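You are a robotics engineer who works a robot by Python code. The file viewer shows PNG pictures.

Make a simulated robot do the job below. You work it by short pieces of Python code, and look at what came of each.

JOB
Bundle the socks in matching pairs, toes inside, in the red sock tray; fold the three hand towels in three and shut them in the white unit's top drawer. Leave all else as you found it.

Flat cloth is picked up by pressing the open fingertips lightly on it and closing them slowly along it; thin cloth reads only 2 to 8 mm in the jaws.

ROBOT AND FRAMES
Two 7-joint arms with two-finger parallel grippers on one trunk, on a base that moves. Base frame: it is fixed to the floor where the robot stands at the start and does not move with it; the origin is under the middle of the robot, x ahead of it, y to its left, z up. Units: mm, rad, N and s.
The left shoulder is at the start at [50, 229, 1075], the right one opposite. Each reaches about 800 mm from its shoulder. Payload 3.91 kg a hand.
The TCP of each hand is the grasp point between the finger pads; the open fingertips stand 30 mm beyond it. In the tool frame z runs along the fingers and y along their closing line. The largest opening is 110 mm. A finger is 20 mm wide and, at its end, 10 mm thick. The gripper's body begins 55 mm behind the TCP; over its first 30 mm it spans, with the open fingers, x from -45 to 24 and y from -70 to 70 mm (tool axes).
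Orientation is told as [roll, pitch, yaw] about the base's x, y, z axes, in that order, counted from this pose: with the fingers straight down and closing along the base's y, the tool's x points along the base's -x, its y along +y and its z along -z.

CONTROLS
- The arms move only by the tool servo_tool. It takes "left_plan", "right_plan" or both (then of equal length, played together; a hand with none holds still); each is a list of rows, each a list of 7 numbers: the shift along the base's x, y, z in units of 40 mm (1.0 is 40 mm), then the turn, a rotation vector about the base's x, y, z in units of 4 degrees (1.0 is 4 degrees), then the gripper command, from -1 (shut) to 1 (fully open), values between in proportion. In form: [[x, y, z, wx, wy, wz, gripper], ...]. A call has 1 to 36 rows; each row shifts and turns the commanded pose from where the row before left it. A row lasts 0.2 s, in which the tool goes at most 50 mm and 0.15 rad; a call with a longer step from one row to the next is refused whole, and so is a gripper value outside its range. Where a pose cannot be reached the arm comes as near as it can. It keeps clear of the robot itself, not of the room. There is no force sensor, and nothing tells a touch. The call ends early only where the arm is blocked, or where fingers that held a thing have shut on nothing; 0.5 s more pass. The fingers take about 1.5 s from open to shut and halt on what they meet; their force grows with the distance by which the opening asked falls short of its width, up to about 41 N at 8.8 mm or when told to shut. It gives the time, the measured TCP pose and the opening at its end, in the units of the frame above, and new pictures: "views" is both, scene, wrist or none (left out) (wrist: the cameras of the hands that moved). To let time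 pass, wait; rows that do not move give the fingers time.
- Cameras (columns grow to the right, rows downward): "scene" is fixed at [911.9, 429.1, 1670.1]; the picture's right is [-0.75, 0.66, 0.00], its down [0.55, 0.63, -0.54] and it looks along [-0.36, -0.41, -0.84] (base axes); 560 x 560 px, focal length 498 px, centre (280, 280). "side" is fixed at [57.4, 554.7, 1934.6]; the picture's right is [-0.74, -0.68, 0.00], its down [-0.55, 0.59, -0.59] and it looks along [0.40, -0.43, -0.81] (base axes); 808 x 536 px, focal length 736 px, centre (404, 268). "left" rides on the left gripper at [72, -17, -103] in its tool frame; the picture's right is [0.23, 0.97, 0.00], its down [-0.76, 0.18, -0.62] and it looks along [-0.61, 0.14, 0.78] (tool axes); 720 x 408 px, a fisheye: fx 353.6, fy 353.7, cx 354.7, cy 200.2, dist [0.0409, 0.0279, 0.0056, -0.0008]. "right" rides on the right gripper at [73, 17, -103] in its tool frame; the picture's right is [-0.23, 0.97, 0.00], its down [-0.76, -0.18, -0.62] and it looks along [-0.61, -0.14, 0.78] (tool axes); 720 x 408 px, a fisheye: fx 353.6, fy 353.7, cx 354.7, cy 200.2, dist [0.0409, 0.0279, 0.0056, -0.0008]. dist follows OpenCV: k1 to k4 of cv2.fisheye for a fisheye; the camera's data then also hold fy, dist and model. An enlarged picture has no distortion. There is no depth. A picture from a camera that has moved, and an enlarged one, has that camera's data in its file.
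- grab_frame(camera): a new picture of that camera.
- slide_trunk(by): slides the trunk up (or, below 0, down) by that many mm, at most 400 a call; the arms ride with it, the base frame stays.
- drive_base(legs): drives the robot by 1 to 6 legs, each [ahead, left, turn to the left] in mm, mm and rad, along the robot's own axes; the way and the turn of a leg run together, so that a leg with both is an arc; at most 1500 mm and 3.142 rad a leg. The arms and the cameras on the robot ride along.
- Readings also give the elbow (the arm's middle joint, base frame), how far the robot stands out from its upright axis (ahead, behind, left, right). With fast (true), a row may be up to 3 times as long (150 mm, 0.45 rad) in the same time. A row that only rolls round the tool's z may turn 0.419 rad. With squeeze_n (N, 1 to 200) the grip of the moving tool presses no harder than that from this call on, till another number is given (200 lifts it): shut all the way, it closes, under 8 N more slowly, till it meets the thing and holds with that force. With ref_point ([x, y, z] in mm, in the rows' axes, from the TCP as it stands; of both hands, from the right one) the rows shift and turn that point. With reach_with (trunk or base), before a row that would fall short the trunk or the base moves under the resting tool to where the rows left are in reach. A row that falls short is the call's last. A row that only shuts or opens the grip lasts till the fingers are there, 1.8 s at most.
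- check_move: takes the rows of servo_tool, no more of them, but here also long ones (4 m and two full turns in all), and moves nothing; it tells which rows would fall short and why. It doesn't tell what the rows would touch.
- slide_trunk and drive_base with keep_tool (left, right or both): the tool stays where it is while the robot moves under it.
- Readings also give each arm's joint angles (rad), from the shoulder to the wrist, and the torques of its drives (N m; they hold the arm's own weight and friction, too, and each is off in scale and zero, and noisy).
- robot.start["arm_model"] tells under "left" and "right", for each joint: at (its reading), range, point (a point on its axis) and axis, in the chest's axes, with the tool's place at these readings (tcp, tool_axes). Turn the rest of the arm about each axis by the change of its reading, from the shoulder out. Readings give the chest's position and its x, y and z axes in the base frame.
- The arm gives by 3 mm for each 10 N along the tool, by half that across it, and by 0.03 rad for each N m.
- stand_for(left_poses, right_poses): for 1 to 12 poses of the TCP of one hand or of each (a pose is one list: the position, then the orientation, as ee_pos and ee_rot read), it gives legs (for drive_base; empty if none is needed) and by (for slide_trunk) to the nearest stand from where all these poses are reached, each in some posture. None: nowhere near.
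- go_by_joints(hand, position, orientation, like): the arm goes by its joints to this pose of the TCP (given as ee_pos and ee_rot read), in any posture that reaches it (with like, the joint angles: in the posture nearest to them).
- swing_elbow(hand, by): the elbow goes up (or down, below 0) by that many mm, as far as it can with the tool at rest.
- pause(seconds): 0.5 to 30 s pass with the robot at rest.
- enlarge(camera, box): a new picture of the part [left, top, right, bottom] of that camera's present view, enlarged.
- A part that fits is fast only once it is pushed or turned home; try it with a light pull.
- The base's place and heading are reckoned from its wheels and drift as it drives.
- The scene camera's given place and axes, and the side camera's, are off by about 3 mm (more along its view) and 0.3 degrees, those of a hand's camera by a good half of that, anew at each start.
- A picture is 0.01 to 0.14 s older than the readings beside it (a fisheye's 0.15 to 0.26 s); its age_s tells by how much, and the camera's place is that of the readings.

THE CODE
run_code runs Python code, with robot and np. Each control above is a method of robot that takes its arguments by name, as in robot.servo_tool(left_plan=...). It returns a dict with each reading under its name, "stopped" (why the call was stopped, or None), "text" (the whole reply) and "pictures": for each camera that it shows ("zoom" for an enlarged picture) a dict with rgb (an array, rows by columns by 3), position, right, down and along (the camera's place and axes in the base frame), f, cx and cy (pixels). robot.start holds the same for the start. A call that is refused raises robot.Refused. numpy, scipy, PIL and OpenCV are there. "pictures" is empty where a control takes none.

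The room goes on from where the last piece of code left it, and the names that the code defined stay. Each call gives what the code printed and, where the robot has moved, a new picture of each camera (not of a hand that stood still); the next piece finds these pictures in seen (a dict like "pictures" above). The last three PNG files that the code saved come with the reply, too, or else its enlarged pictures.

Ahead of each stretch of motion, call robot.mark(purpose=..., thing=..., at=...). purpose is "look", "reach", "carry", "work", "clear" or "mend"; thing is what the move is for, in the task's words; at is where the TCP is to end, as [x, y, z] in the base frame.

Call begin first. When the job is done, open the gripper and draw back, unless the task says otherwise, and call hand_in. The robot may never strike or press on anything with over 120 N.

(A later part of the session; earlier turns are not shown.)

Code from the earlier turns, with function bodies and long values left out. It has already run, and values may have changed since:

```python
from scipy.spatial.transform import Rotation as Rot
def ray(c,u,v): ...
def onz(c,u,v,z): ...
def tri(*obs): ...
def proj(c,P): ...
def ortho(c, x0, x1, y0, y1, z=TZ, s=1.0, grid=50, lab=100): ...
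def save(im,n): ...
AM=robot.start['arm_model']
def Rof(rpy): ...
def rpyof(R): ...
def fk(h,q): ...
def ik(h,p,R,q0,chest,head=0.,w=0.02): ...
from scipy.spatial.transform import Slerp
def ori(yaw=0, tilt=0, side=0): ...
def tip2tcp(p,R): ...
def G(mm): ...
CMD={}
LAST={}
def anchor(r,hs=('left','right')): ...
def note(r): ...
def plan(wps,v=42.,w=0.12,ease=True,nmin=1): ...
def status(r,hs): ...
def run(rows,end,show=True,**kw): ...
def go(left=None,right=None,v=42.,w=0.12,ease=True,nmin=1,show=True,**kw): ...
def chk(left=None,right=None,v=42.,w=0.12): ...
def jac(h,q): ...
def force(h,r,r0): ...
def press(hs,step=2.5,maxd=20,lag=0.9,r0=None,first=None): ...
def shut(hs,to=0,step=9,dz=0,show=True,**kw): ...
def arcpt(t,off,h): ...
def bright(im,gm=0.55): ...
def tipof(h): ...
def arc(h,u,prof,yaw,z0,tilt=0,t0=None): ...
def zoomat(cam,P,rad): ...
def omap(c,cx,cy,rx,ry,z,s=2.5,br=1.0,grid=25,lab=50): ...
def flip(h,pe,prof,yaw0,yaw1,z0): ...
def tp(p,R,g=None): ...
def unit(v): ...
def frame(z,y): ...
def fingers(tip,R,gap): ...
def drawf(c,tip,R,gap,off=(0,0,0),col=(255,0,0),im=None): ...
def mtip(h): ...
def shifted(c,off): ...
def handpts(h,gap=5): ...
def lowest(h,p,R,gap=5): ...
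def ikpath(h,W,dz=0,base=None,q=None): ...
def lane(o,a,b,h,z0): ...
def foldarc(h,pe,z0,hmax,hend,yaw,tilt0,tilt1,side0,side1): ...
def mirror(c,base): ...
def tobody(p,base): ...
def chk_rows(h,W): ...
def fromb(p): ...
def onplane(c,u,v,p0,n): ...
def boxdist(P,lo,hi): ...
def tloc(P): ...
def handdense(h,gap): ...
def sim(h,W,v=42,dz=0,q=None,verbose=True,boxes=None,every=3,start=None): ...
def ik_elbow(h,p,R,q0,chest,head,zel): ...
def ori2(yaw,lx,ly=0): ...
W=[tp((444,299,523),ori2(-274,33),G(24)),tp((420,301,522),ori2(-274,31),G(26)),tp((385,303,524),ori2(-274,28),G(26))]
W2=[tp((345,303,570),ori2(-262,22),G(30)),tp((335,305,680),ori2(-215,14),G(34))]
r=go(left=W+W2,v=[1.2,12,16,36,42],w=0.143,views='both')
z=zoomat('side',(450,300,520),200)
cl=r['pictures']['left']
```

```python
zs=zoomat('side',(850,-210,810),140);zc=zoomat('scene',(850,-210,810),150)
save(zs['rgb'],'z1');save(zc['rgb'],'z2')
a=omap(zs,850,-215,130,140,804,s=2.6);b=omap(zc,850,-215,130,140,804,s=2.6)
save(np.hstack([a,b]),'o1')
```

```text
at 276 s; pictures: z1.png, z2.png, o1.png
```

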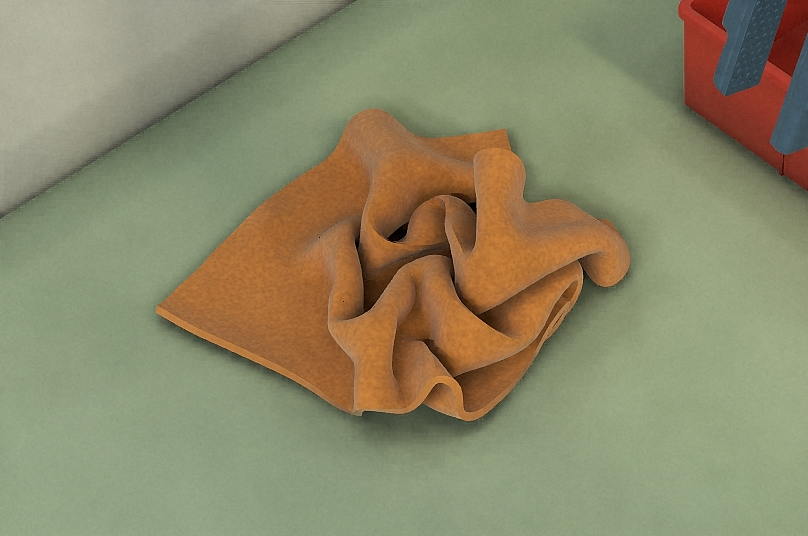

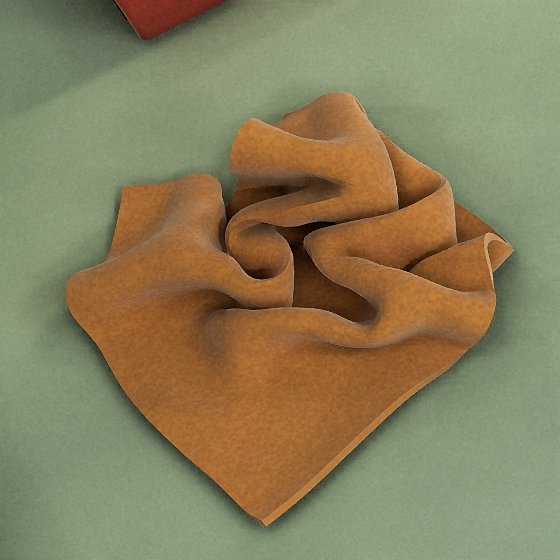

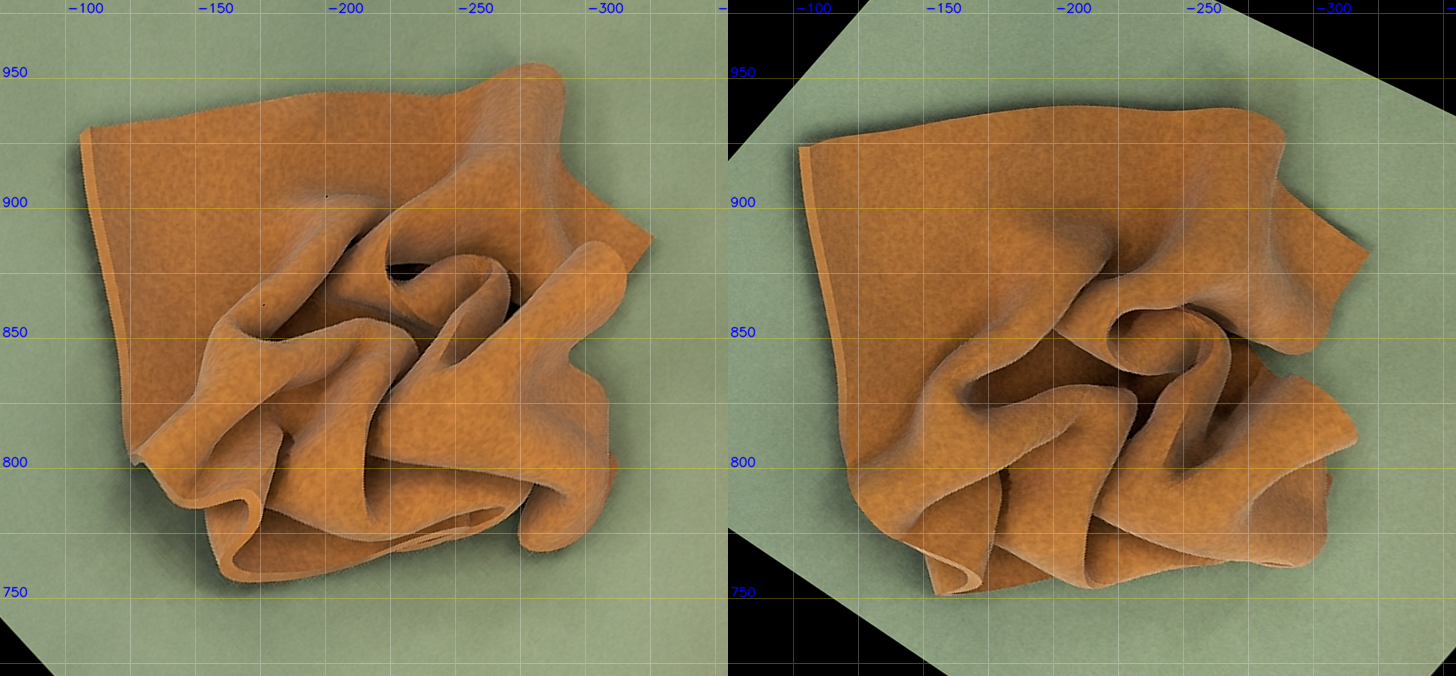

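```python
print('O1',tri((zs,158,307),(zc,265,522)),'O2',tri((zs,507,130),(zc,123,187)))
sd=robot.grab_frame(camera='side')['pictures']['side'];sc=robot.grab_frame(camera='scene')['pictures']['scene']
print('tray far-left rim',tri((sd,441,96),(sc,50,213)),'near-left',tri((sd,585,191),(sc,207,136)))
qn=np.array([1.5,0.2,-1.5,0.6,1.5,-0.3,0.])
ch=np.array(LAST['chest position']);hd=LAST['robot x, y, heading'][2]
def best(h,p,R,dz=0,seeds=None):
    out=[]
    for q0 in seeds:
        q,e1,e2,el=ik(h,p,R,np.array(q0,float),ch+[0,0,dz],hd,w=0.005);out.append((round(e1+100*e2,1),np.round(q,2).tolist(),np.round(el).tolist()))
    return out
for dz in (0,-40,-70,-100):
    for yaw,tilt in ((-35,40),(-35,46),(-25,42),(-25,48)):
        R=ori(yaw,tilt);p=tip2tcp((922,-118,806),R)
        print(dz,yaw,tilt,best('left',p,R,dz,[qn])[0],lowest('left',p,R,36))
for dz in (0,-70):
    for yaw,tilt in ((6,25),(6,32),(6,38)):
        R=ori(yaw,tilt);p=tip2tcp((882,-312,801),R)
        print(dz,yaw,tilt,best('right',p,R,dz,[LAST['right_joint angles']])[0],lowest('right',p,R,36))
print(AM['right']['range'])
```

```text
O1 (array([ 922.7, -101.9,  811.9]), [2.2, 2.2]) O2 (array([ 883.1, -321.1,  807.7]), [2.2, 2.2])
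tray far-left rim (array([ 826.1, -393.3,  882.5]), [4.1, 4.1]) near-left (array([ 443.6, -367.6,  885.8]), [7.4, 7.4])
0 -35 40 (np.float64(22.0), [1.23, -0.06, -1.39, 0.13, 1.67, -0.52, -0.55], [500.0, 19.0, 1062.0]) {'tip': 800, 'body': 856, 'cam': 839, 'wrist': 939}
0 -35 46 (np.float64(13.3), [1.21, -0.04, -1.3, 0.13, 1.73, -0.47, -0.68], [498.0, 24.0, 1056.0]) {'tip': 799, 'body': 848, 'cam': 822, 'wrist': 919}
0 -25 42 (np.float64(12.0), [1.24, -0.08, -1.48, 0.13, 1.56, -0.48, -0.24], [497.0, 11.0, 1061.0]) {'tip': 799, 'body': 853, 'cam': 833, 'wrist': 933}
0 -25 48 (np.float64(2.1), [1.21, -0.07, -1.42, 0.13, 1.6, -0.41, -0.33], [496.0, 14.0, 1054.0]) {'tip': 799, 'body': 845, 'cam': 817, 'wrist': 912}
-40 -35 40 (np.float64(11.1), [1.31, -0.05, -1.38, 0.13, 1.67, -0.64, -0.53], [506.0, 20.0, 1044.0]) {'tip': 800, 'body': 856, 'cam': 839, 'wrist': 939}
-40 -35 46 (np.float64(1.2), [1.28, -0.04, -1.3, 0.13, 1.72, -0.6, -0.65], [506.0, 25.0, 1038.0]) {'tip': 799, 'body': 848, 'cam': 822, 'wrist': 919}
-40 -25 42 (np.float64(0.6), [1.31, -0.08, -1.47, 0.14, 1.57, -0.61, -0.23], [504.0, 11.0, 1043.0]) {'tip': 799, 'body': 853, 'cam': 833, 'wrist': 933}
-40 -25 48 (np.float64(0.0), [1.3, 0.11, -1.64, 0.5, 1.43, -0.46, 0.11], [510.0, 69.0, 1037.0]) {'tip': 799, 'body': 845, 'cam': 817, 'wrist': 912}
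-70 -35 40 (np.float64(5.1), [1.36, -0.05, -1.37, 0.13, 1.66, -0.72, -0.51], [510.0, 20.0, 1030.0]) {'tip': 800, 'body': 856, 'cam': 839, 'wrist': 939}
-70 -35 46 (np.float64(0.0), [1.32, 0.1, -1.44, 0.41, 1.65, -0.62, -0.38], [513.0, 67.0, 1017.0]) {'tip': 799, 'body': 848, 'cam': 822, 'wrist': 919}
-70 -25 42 (np.float64(0.0), [1.37, 0.05, -1.59, 0.41, 1.51, -0.64, 0.01], [514.0, 52.0, 1028.0]) {'tip': 799, 'body': 853, 'cam': 833, 'wrist': 933}
-70 -25 48 (np.float64(0.0), [1.37, 0.16, -1.67, 0.62, 1.39, -0.5, 0.23], [515.0, 86.0, 1025.0]) {'tip': 799, 'body': 845, 'cam': 817, 'wrist': 912}
-100 -35 40 (np.float64(0.8), [1.42, -0.05, -1.38, 0.14, 1.66, -0.8, -0.49], [513.0, 21.0, 1016.0]) {'tip': 800, 'body': 856, 'cam': 839, 'wrist': 939}
-100 -35 46 (np.float64(0.0), [1.38, 0.15, -1.49, 0.52, 1.63, -0.65, -0.27], [516.0, 84.0, 1003.0]) {'tip': 799, 'body': 848, 'cam': 822, 'wrist': 919}
-100 -25 42 (np.float64(0.0), [1.43, 0.1, -1.62, 0.52, 1.49, -0.69, 0.09], [518.0, 67.0, 1015.0]) {'tip': 799, 'body': 853, 'cam': 833, 'wrist': 933}
-100 -25 48 (np.float64(0.0), [1.42, 0.2, -1.68, 0.7, 1.37, -0.55, 0.28], [517.0, 97.0, 1012.0]) {'tip': 799, 'body': 845, 'cam': 817, 'wrist': 912}
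0 6 25 (np.float64(21.8), [1.31, -0.07, -1.75, 0.2, -1.57, 0.73, -2.97], [474.0, -359.0, 1076.0]) {'tip': 797, 'body': 868, 'cam': 872, 'wrist': 977}
0 6 32 (np.float64(6.3), [1.3, -0.06, -1.76, 0.22, -1.57, 0.68, -2.97], [473.0, -363.0, 1073.0]) {'tip': 796, 'body': 860, 'cam': 854, 'wrist': 958}
0 6 38 (np.float64(0.0), [1.32, 0.05, -1.85, 0.45, -1.67, 0.58, -2.75], [474.0, -398.0, 1076.0]) {'tip': 795, 'body': 853, 'cam': 839, 'wrist': 941}
-70 6 25 (np.float64(10.1), [1.43, -0.05, -1.71, 0.25, -1.57, 0.91, -2.97], [482.0, -367.0, 1044.0]) {'tip': 797, 'body': 868, 'cam': 872, 'wrist': 977}
-70 6 32 (np.float64(0.0), [1.44, 0.07, -1.77, 0.48, -1.61, 0.82, -2.83], [482.0, -402.0, 1047.0]) {'tip': 796, 'body': 860, 'cam': 854, 'wrist': 958}
-70 6 38 (np.float64(0.0), [1.48, 0.17, -1.89, 0.71, -1.71, 0.68, -2.6], [479.0, -434.0, 1055.0]) {'tip': 795, 'body': 853, 'cam': 839, 'wrist': 941}
[[-1.15192, 2.96706], [-0.40143, 2.56563], [-2.56563, 2.56563], [0.03491, 2.51327], [-2.86234, 2.86234], [-2.00713, 2.00713], [-3.00197, 3.00197]]
at 276 s; pictures: none, as the robot has not moved
```

```python
def jsim(h,q0,q1,dz=0,n=12,verbose=True):
    ch=np.array(LAST['chest position'])+[0,0,dz];hd=LAST['robot x, y, heading'][2];Rc=Rot.from_euler('z',hd).as_matrix()
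    boxes={'table':([0,-660,773],[600,620,803]),'unit':([43,72,0],[560,505,590])};worst=1e9
    for f in np.linspace(0,1,n+1):
        q=np.array(q0)*(1-f)+np.array(q1)*f;p,R,pts=fk(h,q);p=Rc@p+ch;R=Rc@R;pts=[Rc@x+ch for x in pts]
        arm=np.array([pts[a]+(pts[b]-pts[a])*k for a,b in((1,3),(3,5)) for k in np.linspace(0,1,6)])
        HP=handdense(h,35)@R.T+p
        cl={k:round(min(boxdist(tloc(HP),np.array(lo),np.array(hi)).min(),boxdist(tloc(arm),np.array(lo),np.array(hi)).min()-58)) for k,(lo,hi) in boxes.items()}
        worst=min(worst,min(cl.values()))
        if verbose: print(round(f,2),np.round(p+30*R[:,2]),np.round(R[:,2],2).tolist(),'elb',np.round(pts[3]),cl)
    return worst
RL1=ori(-28,43)
hovL=np.array([922,-118,806])-RL1[:,2]*70+[0,0,15]
print(hovL)
qh,e1,e2,el=ik('left',tip2tcp(hovL+[0,0,70],RL1),RL1,np.array([1.5,0.4,-1.7,1.0,1.5,-0.6,0.]),ch,hd,w=0.005);print(np.round(qh,2).tolist(),e1,el)
q0=LAST['left_joint angles']
jsim('left',q0,qh)
print('servo alternative')
W=[tp((350,300,800),ori2(-180,12)),tp((420,270,900),ori2(-140,16)),tp((620,120,960),ori2(-80,28)),tp(hovL+[0,0,70],RL1)]
q=sim('left',W,every=3)
```

```text
[879.8 -95.6 872.2]
[1.55, 0.39, -1.74, 1.04, 1.39, -0.69, 0.37] 0.0008245578700616301 [ 511.9  155.7 1150.5]
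0.0 [334. 304. 680.] [0.24, -0.02, -0.97] elb [ 258.  385. 1184.] {'table': 70, 'unit': 183}
0.08 [369. 309. 661.] [0.31, 0.02, -0.95] elb [ 243.  388. 1154.] {'table': 43, 'unit': 151}
0.17 [407. 303. 643.] [0.36, 0.03, -0.93] elb [ 239.  386. 1121.] {'table': 17, 'unit': 107}
0.25 [450. 287. 627.] [0.39, 0.03, -0.92] elb [ 246.  379. 1087.] {'table': 0, 'unit': 60}
0.33 [498. 262. 617.] [0.42, 0.02, -0.91] elb [ 263.  368. 1057.] {'table': 0, 'unit': 29}
0.42 [551. 228. 615.] [0.44, -0.02, -0.9] elb [ 289.  352. 1033.] {'table': -44, 'unit': 12}
0.5 [607. 188. 624.] [0.46, -0.06, -0.89] elb [ 323.  332. 1018.] {'table': -43, 'unit': 21}
0.58 [665. 144. 645.] [0.48, -0.11, -0.87] elb [ 361.  308. 1013.] {'table': -25, 'unit': 41}
0.67 [721.  96. 680.] [0.5, -0.16, -0.85] elb [ 401.  282. 1020.] {'table': 0, 'unit': 75}
0.75 [773.  47. 728.] [0.52, -0.21, -0.83] elb [ 438.  252. 1038.] {'table': 0, 'unit': 125}
0.83 [819.  -2. 789.] [0.55, -0.25, -0.8] elb [ 471.  221. 1067.] {'table': 0, 'unit': 196}
0.92 [855. -49. 861.] [0.57, -0.29, -0.77] elb [ 496.  189. 1106.] {'table': 48, 'unit': 276}
1.0 [880. -96. 942.] [0.6, -0.32, -0.73] elb [ 512.  156. 1150.] {'table': 132, 'unit': 362}
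servo alternative
3 [338.8 303.8 739.5] [-0.28, 1.93, -1.15, 2.18, -0.34, -0.32, -1.36] 0.0 [ 267.1  372.3 1246.4] {'table': 99, 'unit': 220}
6 [351.4 299.5 804.9] [-0.14, 2.16, -1.18, 2.32, -0.14, -0.2, -1.12] 0.0 [ 261.4  344.  1314.6] {'table': 105, 'unit': 263}
9 [381.9 287.4 863.1] [-0.08, 2.37, -1.1, 2.4, 0.11, -0.09, -0.89] 0.0 [ 254.3  306.4 1367.5] {'table': 93, 'unit': 299}
12 [426.2 266.6 903.9] [-0.13, 2.52, -0.91, 2.43, 0.39, -0.01, -0.62] 0.0 [ 269.1  267.8 1400. ] {'table': 108, 'unit': 325}
15 [484.5 226.4 932.1] [-0.12, 2.54, -0.66, 2.42, 1.55, -0.1, -1.23] 0.2 [ 270.6  261.7 1404.3] {'table': 119, 'unit': 336}
18 [556. 170. 953.] [-0.22, 2.44, -0.26, 2.34, 1.4, -0.34, -0.53] 0.1 [ 297.   277.1 1383.6] {'table': 139, 'unit': 352}
21 [632.7 109.4 960. ] [-0.51, 2.48, 0.14, 2.17, 1.37, -0.45, 0.02] 0.0 [ 363.1  256.1 1365.3] {'table': 143, 'unit': 356}
24 [715.6  40.2 958.9] [-0.8, 2.54, 0.43, 1.87, 1.56, -0.43, 0.19] 0.0 [ 422.8  232.9 1327.5] {'table': 143, 'unit': 356}
27 [808.3 -36.7 952.5] [-1.12, 2.54, 0.76, 1.58, 1.48, -0.35, 0.45] 30.0 [ 466.   225.1 1261. ] {'table': 139, 'unit': 365}
30 [879.8 -95.6 942.2] [-1.12, 2.54, 0.73, 1.56, 1.17, -0.14, 1.0] 117.9 [ 466.   225.3 1260.6] {'table': 132, 'unit': 362}
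worst {'table': 73, 'unit': 190} err 117.9 elbow ymin 225
at 276 s; pictures: none, as the robot has not moved
```

```python
cands={
'A':[tp((335,215,690),ori2(-180,12)),tp((370,185,770),ori2(-150,20)),tp((440,170,860),ori2(-115,28)),tp((620,70,920),ori2(-70,34)),tp(hovL+[0,0,70],RL1)],
'B':[tp((330,170,670),ori2(-180,16)),tp((385,140,750),ori2(-150,30)),tp((430,130,830),ori2(-120,42)),tp((520,100,880),ori2(-95,45)),tp((680,20,925),ori2(-60,42)),tp(hovL+[0,0,70],RL1)],
'C':[tp((335,230,690),ori2(-180,12,-15)),tp((380,170,770),ori2(-150,25,-20)),tp((440,120,850),ori2(-115,36,-20)),tp((620,40,920),ori2(-70,36,-20)),tp(hovL+[0,0,70],RL1)],
}
for k,W in cands.items():
    print(k);q=sim('left',W,every=3)
```

```text
A
3 [334.8 254.5 682.3] [-0.46, 1.66, -0.92, 2.14, -0.09, -0.51, -1.69] 0.0 [ 251.4  387.2 1165.8] {'table': 63, 'unit': 185}
6 [335.6 212.3 691.6] [-0.43, 1.6, -0.9, 2.25, 0.04, -0.66, -1.48] 0.0 [ 243.9  387.9 1149.3] {'table': 67, 'unit': 189}
9 [357.8 190.4 745.5] [-0.35, 1.73, -0.94, 2.43, -0.05, -0.73, -0.98] 0.0 [ 257.2  385.2 1187. ] {'table': 86, 'unit': 205}
12 [389.6 179.3 803.5] [-0.16, 1.93, -1.01, 2.48, -0.06, -0.47, -0.52] 21.9 [ 259.3  372.3 1251.1] {'table': 47, 'unit': 241}
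15 [433.3 171.6 855. ] [-0.14, 2.11, -0.81, 2.48, 0.28, -0.28, -0.3] 34.1 [ 265.8  349.1 1303.9] {'table': 59, 'unit': 269}
18 [500.1 141.5 889.7] [-0.36, 2.19, -0.29, 2.48, 0.69, -0.48, -0.02] 21.3 [ 310.   328.  1317.6] {'table': 73, 'unit': 287}
21 [590.4  87.3 915. ] [-0.73, 2.25, 0.31, 2.37, 0.77, -0.77, 0.47] 0.0 [ 376.8  303.5 1296.9] {'table': 96, 'unit': 309}
24 [686.4  28.1 928.4] [-0.93, 2.44, 0.57, 2.02, 1.03, -0.63, 0.65] 0.0 [ 430.9  255.2 1291.1] {'table': 110, 'unit': 325}
27 [794.7 -41.1 938.5] [-1.12, 2.54, 0.73, 1.64, 1.28, -0.35, 0.67] 31.3 [ 466.   225.3 1260.6] {'table': 124, 'unit': 352}
30 [879.8 -95.6 942.2] [-1.12, 2.54, 0.73, 1.56, 1.17, -0.14, 1.0] 117.9 [ 466.   225.3 1260.6] {'table': 132, 'unit': 362}
worst {'table': 45, 'unit': 183} err 117.9 elbow ymin 225
B
3 [330.4 226.2 671.5] [-0.44, 1.56, -0.94, 2.17, -0.13, -0.6, -1.72] 0.0 [ 237.6  387.9 1138. ] {'table': 67, 'unit': 182}
6 [330.5 167.7 670.4] [-0.45, 1.39, -0.9, 2.25, -0.11, -0.81, -1.51] 0.0 [ 215.2  382.  1090.9] {'table': 73, 'unit': 180}
9 [363.9 146.  717.6] [-0.5, 1.44, -0.82, 2.39, -0.25, -0.9, -1.08] 0.0 [ 220.1  384.8 1105.1] {'table': 86, 'unit': 181}
12 [397.6 136.4 774.1] [-0.55, 1.57, -0.76, 2.48, -0.47, -0.91, -0.54] 11.8 [ 239.7  387.9 1139.9] {'table': 38, 'unit': 210}
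15 [425.9 130.9 825.1] [-0.63, 1.72, -0.74, 2.48, -0.91, -0.93, 0.19] 36.6 [ 265.2  384.6 1176.6] {'table': 37, 'unit': 236}
18 [491.9 110.2 868.1] [-0.55, 1.91, -0.44, 2.48, -0.52, -0.64, 0.55] 46.2 [ 298.8  368.6 1231.2] {'table': 45, 'unit': 260}
21 [579.   73.1 901.2] [-0.89, 2.34, 0.27, 2.47, 0.26, -0.98, 0.84] 0.0 [ 410.   282.8 1284.5] {'table': 78, 'unit': 291}
24 [676.   22.1 924.5] [-0.96, 2.52, 0.54, 2.13, 0.68, -0.8, 0.97] 0.0 [ 444.3  234.  1294.6] {'table': 103, 'unit': 318}
27 [773.4 -33.3 935.7] [-1.12, 2.54, 0.75, 1.73, 1.04, -0.49, 0.81] 19.1 [ 466.   225.1 1260.9] {'table': 119, 'unit': 345}
30 [866.1 -87.5 941.9] [-1.12, 2.54, 0.73, 1.57, 1.17, -0.16, 0.95] 104.5 [ 466.   225.4 1260.6] {'table': 131, 'unit': 361}
31 [879.8 -95.6 942.2] [-1.12, 2.54, 0.73, 1.56, 1.16, -0.14, 1.0] 118.0 [ 466.   225.3 1260.6] {'table': 132, 'unit': 362}
worst {'table': 30, 'unit': 176} err 118.0 elbow ymin 225
C
3 [334.1 275.6 681.5] [-0.42, 1.72, -0.99, 2.04, -0.24, -0.25, -1.54] 0.0 [ 256.9  385.7 1182.1] {'table': 61, 'unit': 184}
6 [334.7 236.8 688.3] [-0.3, 1.7, -1.07, 2.06, -0.19, -0.14, -1.27] 0.1 [ 250.9  386.7 1179.4] {'table': 62, 'unit': 188}
9 [353.5 197.4 724.8] [0.2, 1.74, -1.51, 2.19, -0.53, -0.15, -0.66] 0.1 [ 229.6  387.6 1192.6] {'table': 77, 'unit': 195}
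12 [387.6 161.9 782.4] [0.42, 1.83, -1.63, 2.36, -0.5, -0.21, -0.35] 0.0 [ 208.5  384.9 1215.6] {'table': 50, 'unit': 216}
15 [420.2 133.6 830.4] [0.54, 1.88, -1.6, 2.48, -0.35, -0.26, -0.13] 3.1 [ 195.2  382.7 1224.6] {'table': 43, 'unit': 242}
18 [471.2 102.7 870.4] [0.3, 1.84, -1.12, 2.48, 0.18, -0.24, -0.09] 16.3 [ 223.5  382.6 1225.8] {'table': 48, 'unit': 265}
21 [555.5  67.9 905. ] [0.31, 1.5, -0.68, 2.43, 0.84, -0.75, -0.25] 0.0 [ 260.1  384.7 1132.3] {'table': 84, 'unit': 297}
24 [650.4  25.4 924.6] [0.61, 1.04, -0.69, 2.15, 0.93, -1.11, -0.15] 0.0 [ 339.1  331.5 1031.9] {'table': 106, 'unit': 322}
27 [755.7 -28.4 936.7] [0.84, 0.67, -0.75, 1.75, 0.84, -1.22, 0.01] 0.0 [ 421.9  244.  1002.4] {'table': 122, 'unit': 348}
30 [863.4 -86.5 942.1] [1.06, 0.31, -0.77, 1.16, 0.76, -1.13, 0.09] 0.0 [ 485.   139.2 1026.6] {'table': 132, 'unit': 360}
31 [879.8 -95.6 942.2] [1.1, 0.25, -0.77, 1.04, 0.75, -1.09, 0.09] 0.0 [ 492.8  120.4 1036.1] {'table': 132, 'unit': 362}
worst {'table': 39, 'unit': 183} err 16.3 elbow ymin 120
at 276 s; pictures: none, as the robot has not moved
```

```python
cands={
'D':[tp((338,240,695),ori2(-182,12,-16)),tp((378,190,780),ori2(-152,22,-24)),tp((445,135,865),ori2(-118,30,-27)),tp((620,45,925),ori2(-72,34,-24)),tp(hovL+[0,0,70],RL1)],
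'E':[tp((338,225,685),ori2(-182,14,-20)),tp((375,165,770),ori2(-152,22,-30)),tp((440,105,860),ori2(-118,28,-33)),tp((620,30,920),ori2(-72,34,-27)),tp(hovL+[0,0,70],RL1)],
}
for k,W in cands.items():
    print(k);q=sim('left',W,every=3);c=chk(left=W)
```

```text
D
3 [334.7 277.2 682.8] [-0.4, 1.72, -1.01, 2.03, -0.27, -0.22, -1.51] 0.0 [ 256.8  385.5 1184.4] {'table': 61, 'unit': 184}
6 [337.7 242.2 694.1] [-0.17, 1.72, -1.19, 2.04, -0.24, -0.07, -1.23] 0.1 [ 247.   386.7 1185.9] {'table': 60, 'unit': 188}
9 [358.1 209.5 741.1] [0.37, 1.81, -1.62, 2.16, -0.14, 0.01, -1.02] 0.0 [ 214.9  386.  1209. ] {'table': 77, 'unit': 202}
12 [390.8 177.2 801.7] [0.43, 1.92, -1.55, 2.31, 0.06, 0.03, -0.82] 0.0 [ 198.1  379.  1240.5] {'table': 50, 'unit': 230}
15 [432.4 143.8 854.9] [0.35, 1.98, -1.31, 2.43, 0.31, -0.01, -0.56] 0.0 [ 201.9  372.7 1261.5] {'table': 51, 'unit': 260}
18 [495.4 106.3 891.8] [0.11, 1.92, -0.8, 2.45, 0.72, -0.19, -0.38] 0.1 [ 237.5  374.  1254.4] {'table': 70, 'unit': 284}
21 [583.3  63.6 918.9] [0.23, 1.38, -0.45, 2.31, 1.13, -0.82, -0.46] 0.1 [ 267.5  378.4 1098.7] {'table': 99, 'unit': 312}
24 [680.6  12.9 931.9] [0.61, 0.9, -0.59, 2.02, 0.97, -1.18, -0.21] 0.0 [ 358.2  303.7 1003.8] {'table': 115, 'unit': 332}
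27 [792.  -47.3 940.2] [0.87, 0.52, -0.68, 1.57, 0.8, -1.23, -0.01] 0.0 [442.  203.6 993.8] {'table': 127, 'unit': 351}
30 [879.8 -95.6 942.2] [1.08, 0.22, -0.7, 1.04, 0.7, -1.12, 0.06] 0.0 [ 490.9  114.  1030. ] {'table': 132, 'unit': 362}
worst {'table': 47, 'unit': 183} err 0.2 elbow ymin 114
30 rows: every row is in reach
E
3 [334.7 272.7 680.6] [-0.36, 1.71, -1.05, 2.02, -0.35, -0.2, -1.45] 0.0 [ 253.6  386.2 1180.9] {'table': 61, 'unit': 182}
6 [337.3 231.6 684.1] [0.21, 1.67, -1.55, 2.0, -0.51, -0.03, -1.03] 0.6 [ 233.6  388.9 1169.3] {'table': 60, 'unit': 181}
9 [353.1 192.5 721.5] [0.73, 1.74, -1.99, 2.1, -0.27, 0.07, -0.97] 0.0 [ 206.9  389.2 1179.4] {'table': 66, 'unit': 190}
12 [383.4 154.7 785.9] [0.58, 1.84, -1.73, 2.27, -0.13, 0.09, -0.7] 0.1 [ 196.8  385.2 1211.8] {'table': 54, 'unit': 217}
15 [422.6 117.7 844.4] [0.33, 1.91, -1.32, 2.41, 0.08, 0.03, -0.37] 0.1 [ 212.1  379.  1241.6] {'table': 48, 'unit': 251}
18 [484.8  82.5 883.8] [-0.03, 1.89, -0.72, 2.45, 0.46, -0.12, -0.14] 0.1 [ 251.6  375.1 1245.4] {'table': 62, 'unit': 276}
21 [576.6  47.8 912. ] [-0.68, 1.96, 0.18, 2.31, 0.79, -0.28, 0.17] 0.0 [ 324.8  356.4 1241.9] {'table': 92, 'unit': 306}
24 [677.2   4.  928.2] [-1.02, 2.24, 0.61, 2.03, 0.93, -0.33, 0.57] 0.0 [ 408.   301.5 1251.2] {'table': 112, 'unit': 330}
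27 [790.7 -50.8 939.4] [-1.12, 2.54, 0.7, 1.64, 1.23, -0.23, 0.74] 23.1 [ 466.   225.8 1260.1] {'table': 127, 'unit': 353}
30 [879.8 -95.6 942.2] [-1.12, 2.54, 0.73, 1.56, 1.16, -0.14, 1.0] 118.0 [ 466.   225.3 1260.6] {'table': 132, 'unit': 362}
worst {'table': 44, 'unit': 181} err 118.0 elbow ymin 225
30 rows: every row is in reach
at 276 s; pictures: scene, side
```

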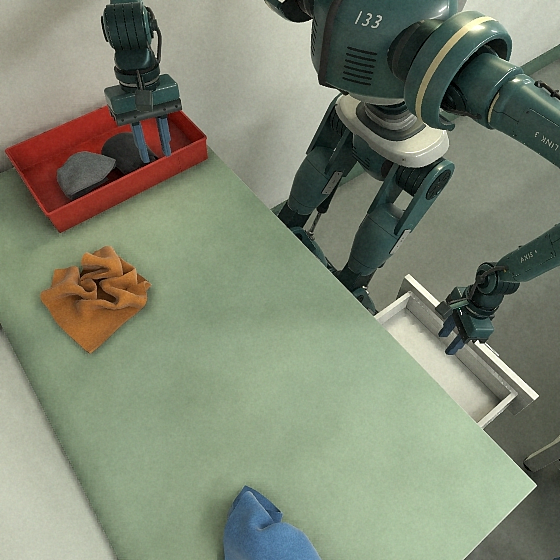

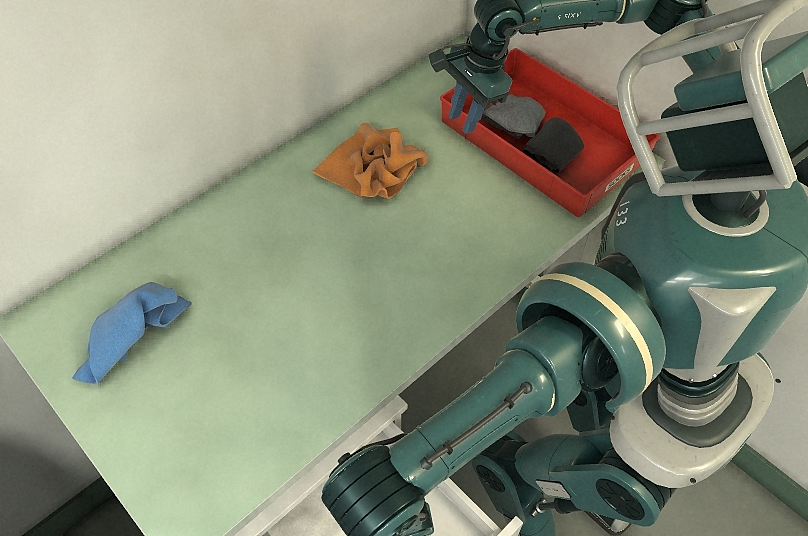

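```python
def trayclear(h,p,R,gap=36):
    HP=handdense(h,gap)@R.T+p
    a=np.array([443.6,-367.6]);b=np.array([826.1,-393.3]);u=(b-a)/np.linalg.norm(b-a);n=np.array([-u[1],u[0]])
    L=np.c_[(HP[:,:2]-a)@u,(HP[:,:2]-a)@n,HP[:,2]]
    return round(boxdist(L,np.array([0,-250,790]),np.array([np.linalg.norm(b-a),0,880])).min(),1)
for yaw,tilt in ((-174,-33),(-182,-33),(-190,-33),(-190,-36)):
    R=ori(yaw,tilt);p=tip2tcp((885,-312,801),R)
    print(yaw,tilt,best('right',p,R,-70,[LAST['right_joint angles']])[0],lowest('right',p,R,36),trayclear('right',p,R))
# stretch poses
for z in (1178,):
    R=ori(-76,52,5);print(best('left',tip2tcp((490,95,z),R),R,-70,[[1.8,0.8,-1.6,2,1.5,-0.8,-0.5]]))
    R=ori(-104,-42,12);print(best('right',tip2tcp((475,-135,z),R),R,-70,[LAST['right_joint angles']]))
    R=ori(-104,-42,12);print(best('right',tip2tcp((475,-135,z),R),R,0,[LAST['right_joint angles']]))
```

```text
-174 -33 (np.float64(0.0), [1.44, 0.07, -1.75, 0.48, -1.64, 0.81, 0.31], [482.0, -403.0, 1045.0]) {'tip': 796, 'body': 848, 'cam': 934, 'wrist': 956} 0.0
-182 -33 (np.float64(0.0), [1.44, 0.03, -1.79, 0.46, -1.7, 0.84, 0.52], [483.0, -390.0, 1046.0]) {'tip': 796, 'body': 848, 'cam': 934, 'wrist': 956} 11.9
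-190 -33 (np.float64(0.0), [1.44, -0.04, -1.83, 0.37, -1.73, 0.87, 0.67], [483.0, -368.0, 1045.0]) {'tip': 796, 'body': 848, 'cam': 934, 'wrist': 956} 21.3
-190 -36 (np.float64(0.0), [1.45, 0.03, -1.83, 0.53, -1.86, 0.84, 0.81], [483.0, -390.0, 1047.0]) {'tip': 795, 'body': 843, 'cam': 932, 'wrist': 947} 21.7
[(np.float64(0.0), [2.11, 1.56, -1.28, 2.01, 2.41, -1.46, -0.44], [252.0, 387.0, 1107.0])]
[(np.float64(0.0), [2.12, 0.57, -1.23, 2.05, -1.24, 1.22, 0.37], [389.0, -547.0, 1238.0])]
[(np.float64(0.0), [1.98, 0.61, -1.27, 2.23, -1.43, 1.15, 0.47], [404.0, -557.0, 1271.0])]
at 276 s; pictures: none, as the robot has not moved
```

```python
RR1=ori(-188,-33)
hovR=np.array([889,-312,801])-RR1[:,2]*70+[0,0,18]
WL=[(a,b,G(36)) for a,b,_ in cands['D']]
t0=tipof('right');t1=hovR+[0,0,70]
sl=Slerp([0,1],Rot.from_matrix([CMD['right'][1],RR1]))
WR=[tp(t0+(t1-t0)*f,sl(f).as_matrix(),G(30+4*f)) for f in (0.0,0.12,0.36,0.68,1.0)]
q=sim('right',WR,every=4)
c=chk(left=WL,right=WR)
if 'every row' in c['text']:
    robot.mark(purpose='reach',thing='orange hand towel',at=tip2tcp(hovL,RL1).tolist())
    r=go(left=WL,right=WR,v=44,w=0.143,views='both')
```

```text
4 [ 689.  -249.6 1013.3] [1.77, 0.46, -1.65, 1.5, -1.5, 1.32, -0.07] 0.0 [ 446.5 -518.9 1213.9] {'table': 204, 'unit': 509}
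8 [ 753.  -272.1  987.4] [1.71, 0.43, -1.7, 1.37, -1.67, 1.17, 0.32] 0.0 [ 453.7 -509.8 1198.3] {'table': 177, 'unit': 495}
12 [ 816.9 -294.7  961.6] [1.65, 0.32, -1.74, 1.13, -1.83, 1.08, 0.72] 0.0 [ 468.6 -477.9 1179.4] {'table': 152, 'unit': 482}
15 [ 851.2 -306.7  947.7] [1.6, 0.21, -1.76, 0.92, -1.88, 1.05, 0.9] 0.0 [ 478.1 -446.5 1166. ] {'table': 139, 'unit': 476}
worst {'table': 139, 'unit': 476} err 0.0 elbow ymin -519
30 rows: left hand would fall short: row 27, 28, 29, 30 (row 27: joint 1, 2 at its end (1 is at the shoulder); short by 7.0 mm and 0.017 rad; another posture of the arm reaches the last pose; with reach_with the robot looks for a place from which the rows are in reach)
at 276 s; pictures: scene, side
```

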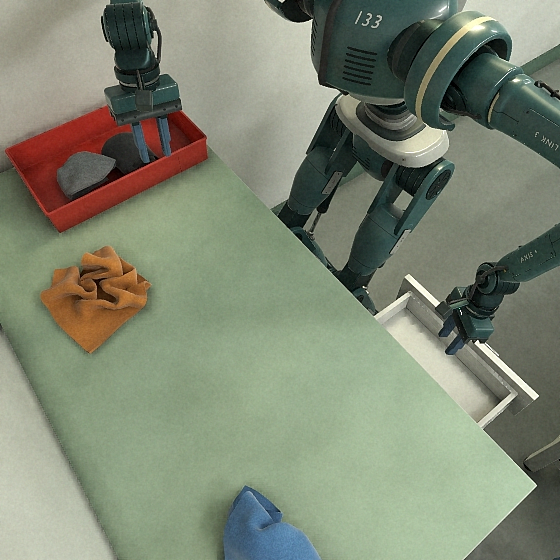

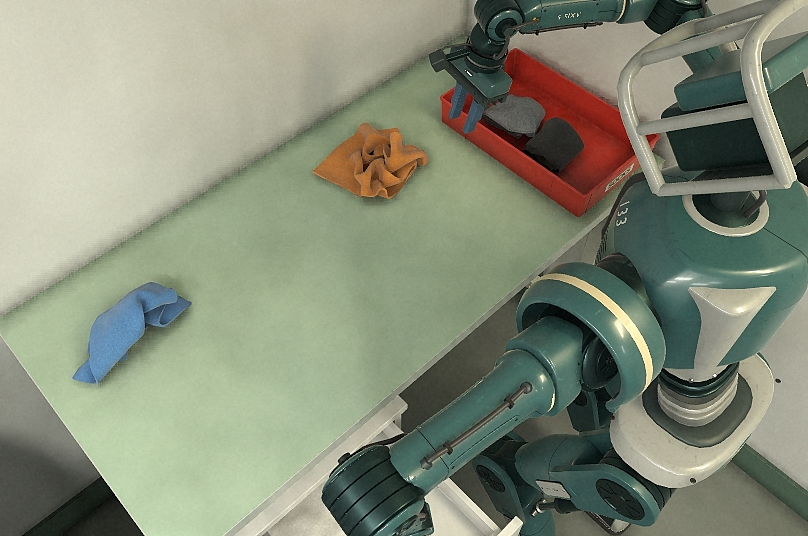

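```python
import io,contextlib
def chkq(left=None,right=None,v=44,w=0.143):
    wps={h:x for h,x in(('left',left),('right',right)) if x is not None}
    rows,end,_=plan(wps,v,w)
    if len(next(iter(rows.values())))>36:
        with contextlib.redirect_stdout(io.StringIO()): return chk(left=left,right=right,v=v,w=w)['text']
    return robot.check_move(**{h+'_plan':rows[h] for h in rows})['text']
def mk(dy,ly,dz,lx):
    return [tp((338,262+dy*.5,700),ori2(-182,12,-12+ly*.5),G(36)),tp((378,215+dy,785+dz*.3),ori2(-152,22,-20+ly),G(36)),tp((448,160+dy,865+dz*.6),ori2(-118,30+lx*.5,-24+ly),G(36)),tp((620,60+dy,920+dz),ori2(-72,34+lx,-22+ly),G(36)),tp(hovL+[0,0,70],RL1,G(36))]
for dy in (-20,0,25):
  for ly in (0,8):
    for dz,lx in ((0,0),(-25,0),(-25,10)):
        W=mk(dy,ly,dz,lx);t=chkq(left=W,right=WR)
        buf=io.StringIO()
        with contextlib.redirect_stdout(buf): q=sim('left',W,verbose=False)
        print(dy,ly,dz,lx,t[:70],np.round(q[:3],1).tolist(),buf.getvalue().strip())
```

```text
-20 0 0 0 left hand would fall short: row 23, 24, 25, 26 (row 23: joint 1, 2 at  [1.1, 0.2, -0.7] worst {'table': 49, 'unit': 183} err 0.1 elbow ymin 112
-20 0 -25 0 every row is in reach [1.1, 0.2, -0.8] worst {'table': 37, 'unit': 183} err 0.1 elbow ymin 120
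-20 0 -25 10 every row is in reach [1.3, 0.4, -1.2] worst {'table': 35, 'unit': 183} err 0.1 elbow ymin 149
-20 8 0 0 left hand would fall short: row 12, 13 (row 12: joint 4 at its end (1  [-1.1, 2.5, 0.7] worst {'table': 47, 'unit': 183} err 118.0 elbow ymin 225
-20 8 -25 0 left hand would fall short: row 13 (row 13: joint 4 at its end (1 is a [1.1, 0.2, -0.7] worst {'table': 39, 'unit': 183} err 9.0 elbow ymin 109
-20 8 -25 10 left hand would fall short: row 13 (row 13: joint 4 at its end (1 is a [1.1, 0.3, -0.9] worst {'table': 37, 'unit': 183} err 11.8 elbow ymin 128
0 0 0 0 left hand would fall short: row 24, 25, 26, 27 (row 24: joint 1, 2 at  [-1.1, 2.5, 0.7] worst {'table': 50, 'unit': 183} err 118.0 elbow ymin 225
0 0 -25 0 left hand would fall short: row 24, 25, 26, 27 (row 24: joint 1, 2 at  [1.1, 0.2, -0.7] worst {'table': 38, 'unit': 183} err 0.2 elbow ymin 113
0 0 -25 10 every row is in reach [1.3, 0.4, -1.2] worst {'table': 36, 'unit': 183} err 0.2 elbow ymin 149
0 8 0 0 left hand would fall short: row 23, 24, 25, 26 (row 23: joint 1, 2 at  [1.1, 0.2, -0.6] worst {'table': 48, 'unit': 183} err 6.3 elbow ymin 106
0 8 -25 0 every row is in reach [1.1, 0.2, -0.7] worst {'table': 40, 'unit': 183} err 0.7 elbow ymin 115
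0 8 -25 10 every row is in reach [1.2, 0.3, -1.0] worst {'table': 38, 'unit': 183} err 3.3 elbow ymin 137
25 0 0 0 left hand would fall short: row 24, 25, 26, 27 (row 24: joint 1, 2 at  [-1.1, 2.5, 0.7] worst {'table': 50, 'unit': 183} err 117.9 elbow ymin 225
25 0 -25 0 left hand would fall short: row 24, 25, 26, 27 (row 24: joint 1, 2 at  [-1.1, 2.5, 0.7] worst {'table': 39, 'unit': 183} err 118.0 elbow ymin 225
25 0 -25 10 every row is in reach [1.2, 0.3, -1.1] worst {'table': 37, 'unit': 183} err 0.2 elbow ymin 146
25 8 0 0 left hand would fall short: row 24, 25, 26, 27 (row 24: joint 1, 2 at  [-1.1, 2.5, 0.7] worst {'table': 50, 'unit': 183} err 117.9 elbow ymin 225
25 8 -25 0 every row is in reach [1.1, 0.2, -0.7] worst {'table': 41, 'unit': 183} err 0.1 elbow ymin 112
25 8 -25 10 every row is in reach [1.2, 0.3, -1.0] worst {'table': 39, 'unit': 183} err 0.1 elbow ymin 141
at 276 s; pictures: scene, side
```

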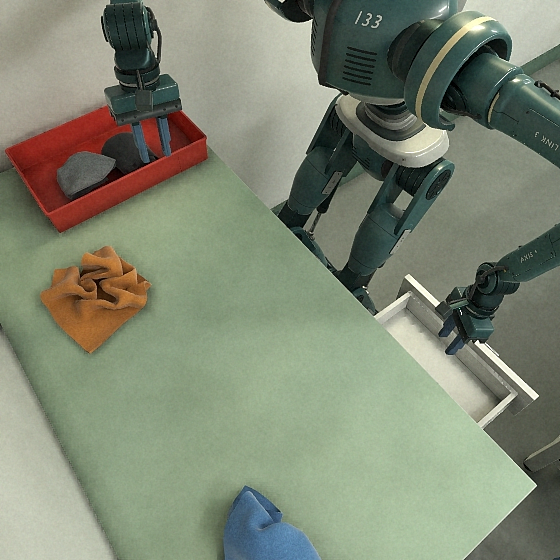

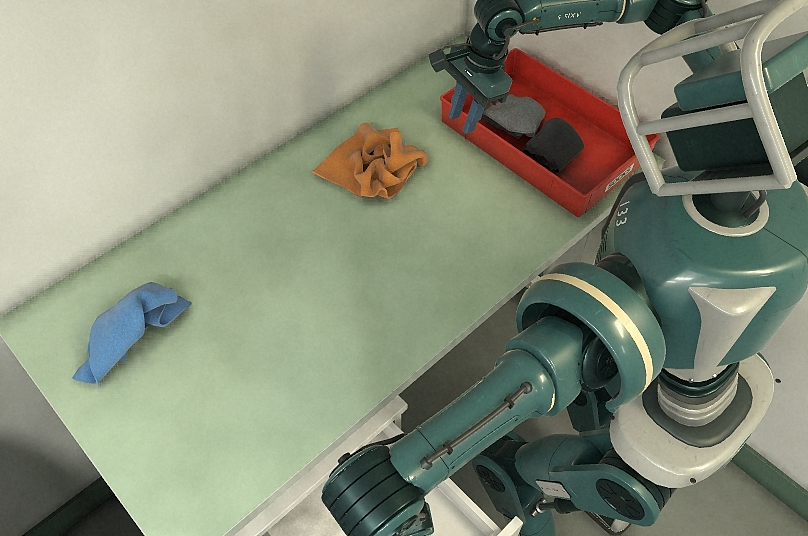

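```python
WL=mk(8,2,-25,12);t=chkq(left=WL,right=WR);print(t);q=sim('left',WL,verbose=False)
if 'every row' in t:
    robot.mark(purpose='reach',thing='orange hand towel',at=tip2tcp(hovL,RL1).tolist())
    r=go(left=WL,right=WR,v=44,w=0.143)
    r=robot.slide_trunk(by=-70);note(r);anchor(r);print(r['text'][:900])
```

```text
every row is in reach
worst {'table': 36, 'unit': 183} err 0.1 elbow ymin 152
left pos [861.3 -85.6 963.3] err [-0.5  0.4 -0.8] rot err [ 0.1 -0.   0. ] gap 34.4 q [1.26, 0.36, -1.15, 1.04, 1.01, -0.94, 0.23] elb [ 502.  148. 1078.] tq [18.2, 0.62, 5.5, 1.57, -0.04, 0.59, -0.03]
right pos [ 834.9 -304.2  973.4] err [-0.2  0.2  0.5] rot err [0.  0.2 0.2] gap 32.8 q [1.6, 0.21, -1.74, 0.92, -1.89, 1.06, 0.89] elb [ 478. -447. 1165.] tq [18.21, 1.74, 5.04, -0.33, -0.4, -0.26, -0.13]
t 282.4 chest [143.3, -145.2, 1160.4] stopped None
clock: 283.8
left_ee_pos: [861.3, -85.2, 894.7]
left_ee_rot: [0.002, -0.752, -0.489]
left_finger_gap: 34.4
left_joint angles: [1.271, 0.36, -1.162, 1.04, 1.016, -0.941, 0.236]
left_joint torques: [17.12, 0.28, 4.9, 1.57, -0.19, 0.74, -0.02]
left_elbow: [503.1, 148.9, 1009.1]
right_ee_pos: [834.1, -304.4, 904.0]
right_ee_rot: [0.0, 0.573, 3.006]
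right_finger_gap: 32.8
right_joint angles: [1.609, 0.213, -1.763, 0.922, -1.869, 1.054, 0.899]
right_joint torques: [17.31, 1.04, 4.83, -0.9, -0.44, -0.34, -0.11]
right_elbow: [477.9, -446.9, 1098.0]
trunk travel left (down, up): [-309.0, 194.0]
robot x, y, heading: [141.9, -143.4, -0.078]
stands out: [750.0, 300.0, 400.0, 340.0]
chest position: [143.0, -145.4, 1089.4]
chest axes: [[0.9971, -0.0765, 0.0003], [0.0765, 0.9971, 0.0], [-0.0003, 0.0, 1.0]]
at 284 s; pictures: scene, right, left, side
```

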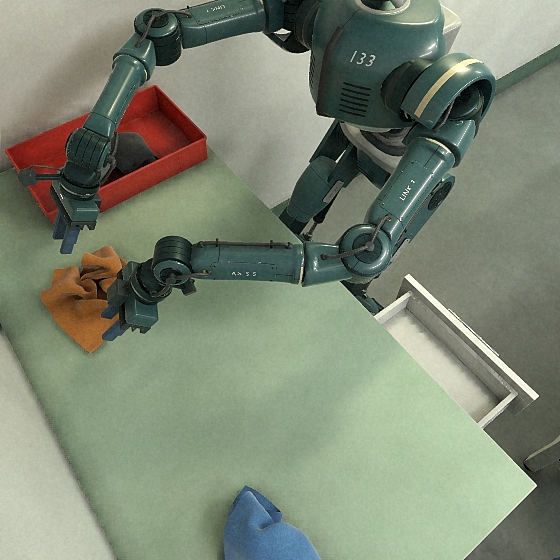

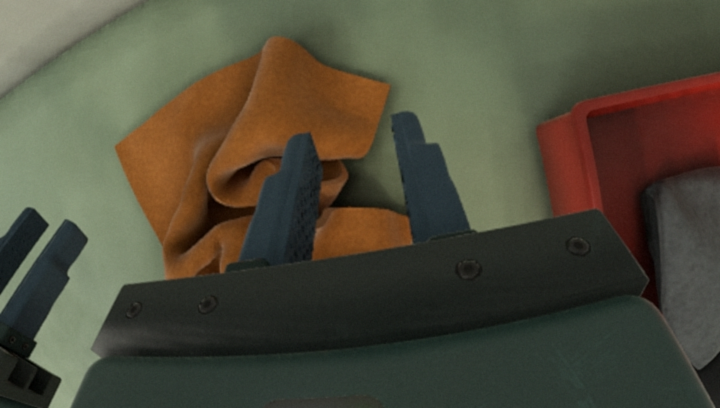

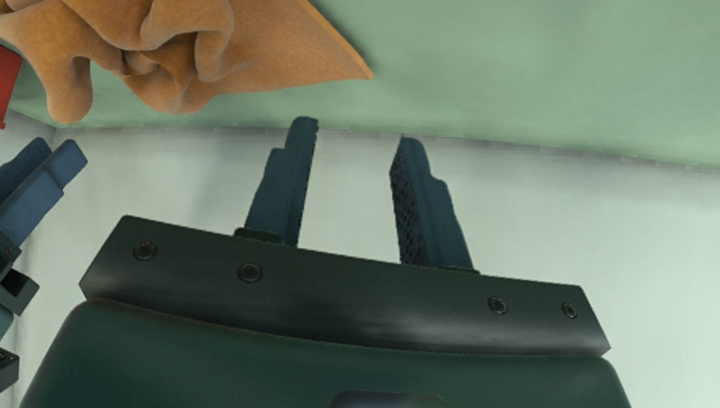

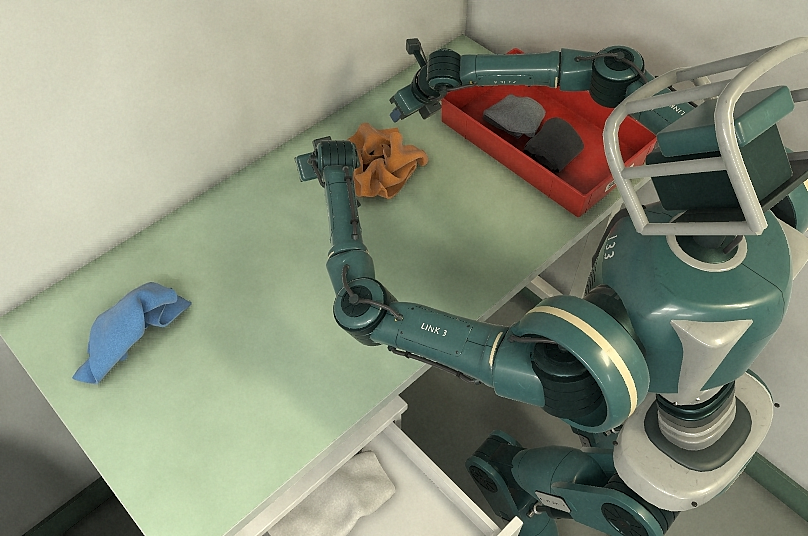

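```python
zw=zoomat('side',(470,290,515),150);save(zw['rgb'],'z1')
cl=seen['left'];cr=seen['right']
print('O1 left cam',onz(cl,372,76,806),onz(cl,372,76,809),'right cam',onz(cr,116,148,802))
print('O2 right cam',onz(cr,390,84,802), tri((cr,390,84),(zs,507,130),(zc,123,187)))
a=omap(cl,900,-130,70,70,806,s=4.5,grid=10,lab=20);b=omap(cr,885,-305,70,70,802,s=4.5,grid=10,lab=20,br=1.4)
save(np.hstack([a,b]),'o1')
save(omap(zw,460,290,130,180,518,s=2.2),'o2')
```

```text
O1 left cam [ 936.8 -113.6  806. ] [ 931.8 -111.7  809. ] right cam [ 923.4 -112.7  802. ]
O2 right cam [ 885.2 -332.6  802. ] (array([ 885.8, -329.6,  799.3]), [3.1, 3.8, 4.5])
at 284 s; pictures: z1.png, o1.png, o2.png
```

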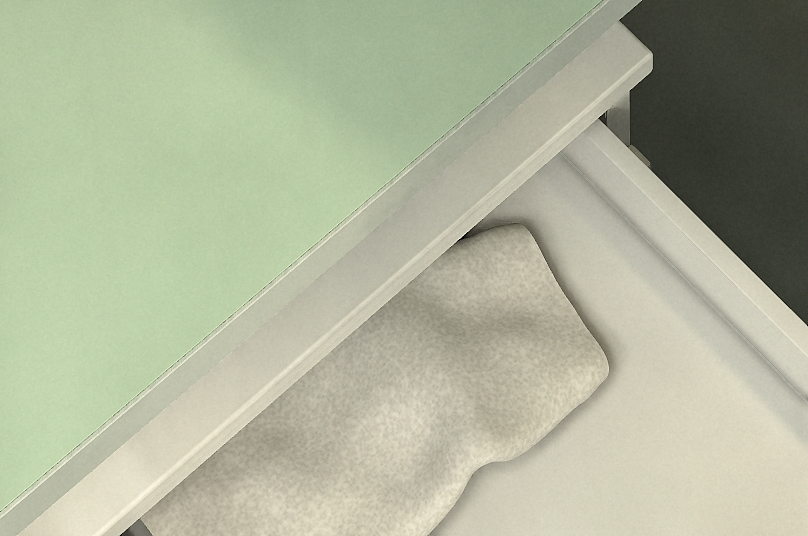

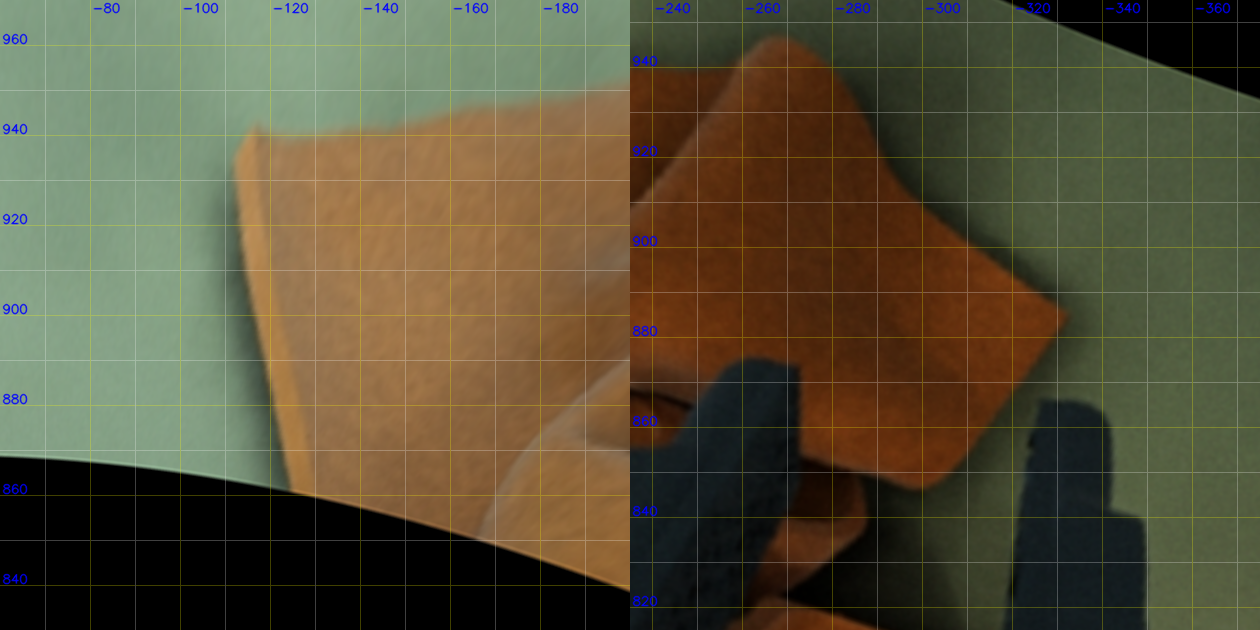

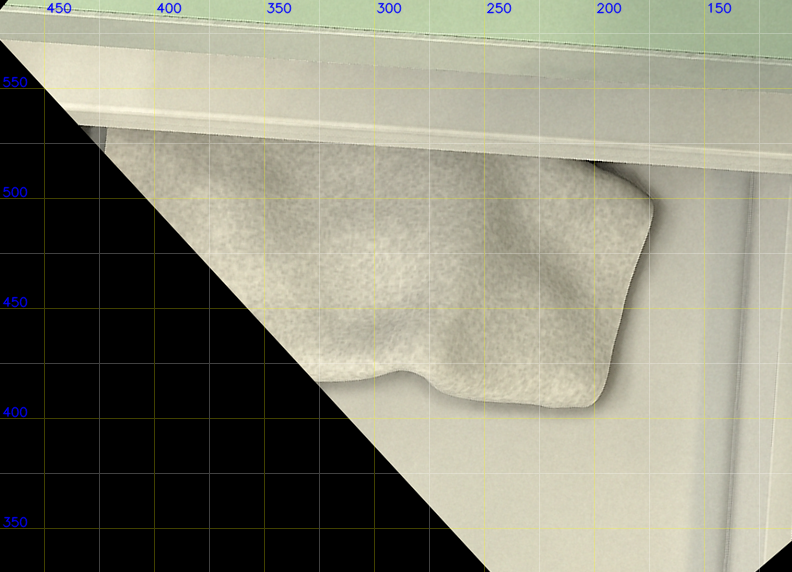

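```python
RL1=ori(-28,44.5);RR1=ori(-188,-35)
tL=np.array([928.5,-126.,806.6]);tR=np.array([893.,-319.,801.6])
WL=[tp(tL-RL1[:,2]*18+[0,0,12],RL1,G(37)),tp(tL,RL1,G(37))]
WR=[tp(tR-RR1[:,2]*18+[0,0,12],RR1,G(35)),tp(tR,RR1,G(35))]
sim('left',WL,every=9);sim('right',WR,every=9)
print(lowest('left',WL[-1][0],RL1,37),lowest('right',WR[-1][0],RR1,35),trayclear('right',WR[-1][0]+[0,8,0],RR1))
t=chkq(left=WL,right=WR);print(t)
if 'every row' in t:
    robot.mark(purpose='reach',thing='orange hand towel',at=WL[-1][0].tolist())
    r=go(left=WL,right=WR,v=[26,9],views='wrist')
    print(mtip('left')[0],mtip('right')[0])
```

```text
4 [ 928.5 -126.   806.6] [1.29, -0.02, -1.07, 0.28, 1.17, -0.67, -0.22] 0.1 [ 508.3   31.7 1013.8] {'table': 0, 'unit': 248}
worst {'table': 0, 'unit': 248} err 0.1 elbow ymin 32
4 [ 893.  -319.   801.6] [1.42, -0.03, -1.73, 0.36, -1.82, 0.84, 0.61] 0.1 [ 481.4 -372.5 1038.8] {'table': 0, 'unit': 380}
worst {'table': 0, 'unit': 380} err 0.1 elbow ymin -439
{'tip': 800, 'body': 850, 'cam': 827, 'wrist': 925} {'tip': 796, 'body': 845, 'cam': 933, 'wrist': 951} 20.9
every row is in reach
left pos [ 910.6 -116.6  831.2] err [ 0.7 -0.5  3.2] rot err [-0.4  0.1 -0.2] gap 37.6 q [1.31, -0.05, -1.04, 0.21, 1.2, -0.67, -0.29] elb [ 508.   23. 1020.] tq [15.5, -1.33, 0.71, 1.34, 0.0, 0.11, -0.07]
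right pos [ 876.1 -316.   827.2] err [0.1 0.6 1. ] rot err [ 0.2 -0.4 -0.3] gap 34.8 q [1.42, -0.02, -1.73, 0.37, -1.83, 0.84, 0.63] elb [ 482. -375. 1039.] tq [16.44, 1.06, 1.91, -0.31, -0.33, -0.23, -0.09]
t 285.9 chest [142.2, -145.3, 1089.5] stopped None
[ 929.1 -126.7  809.9] [ 893.3 -318.4  802.7]
at 286 s; pictures: scene, right, left, side
```

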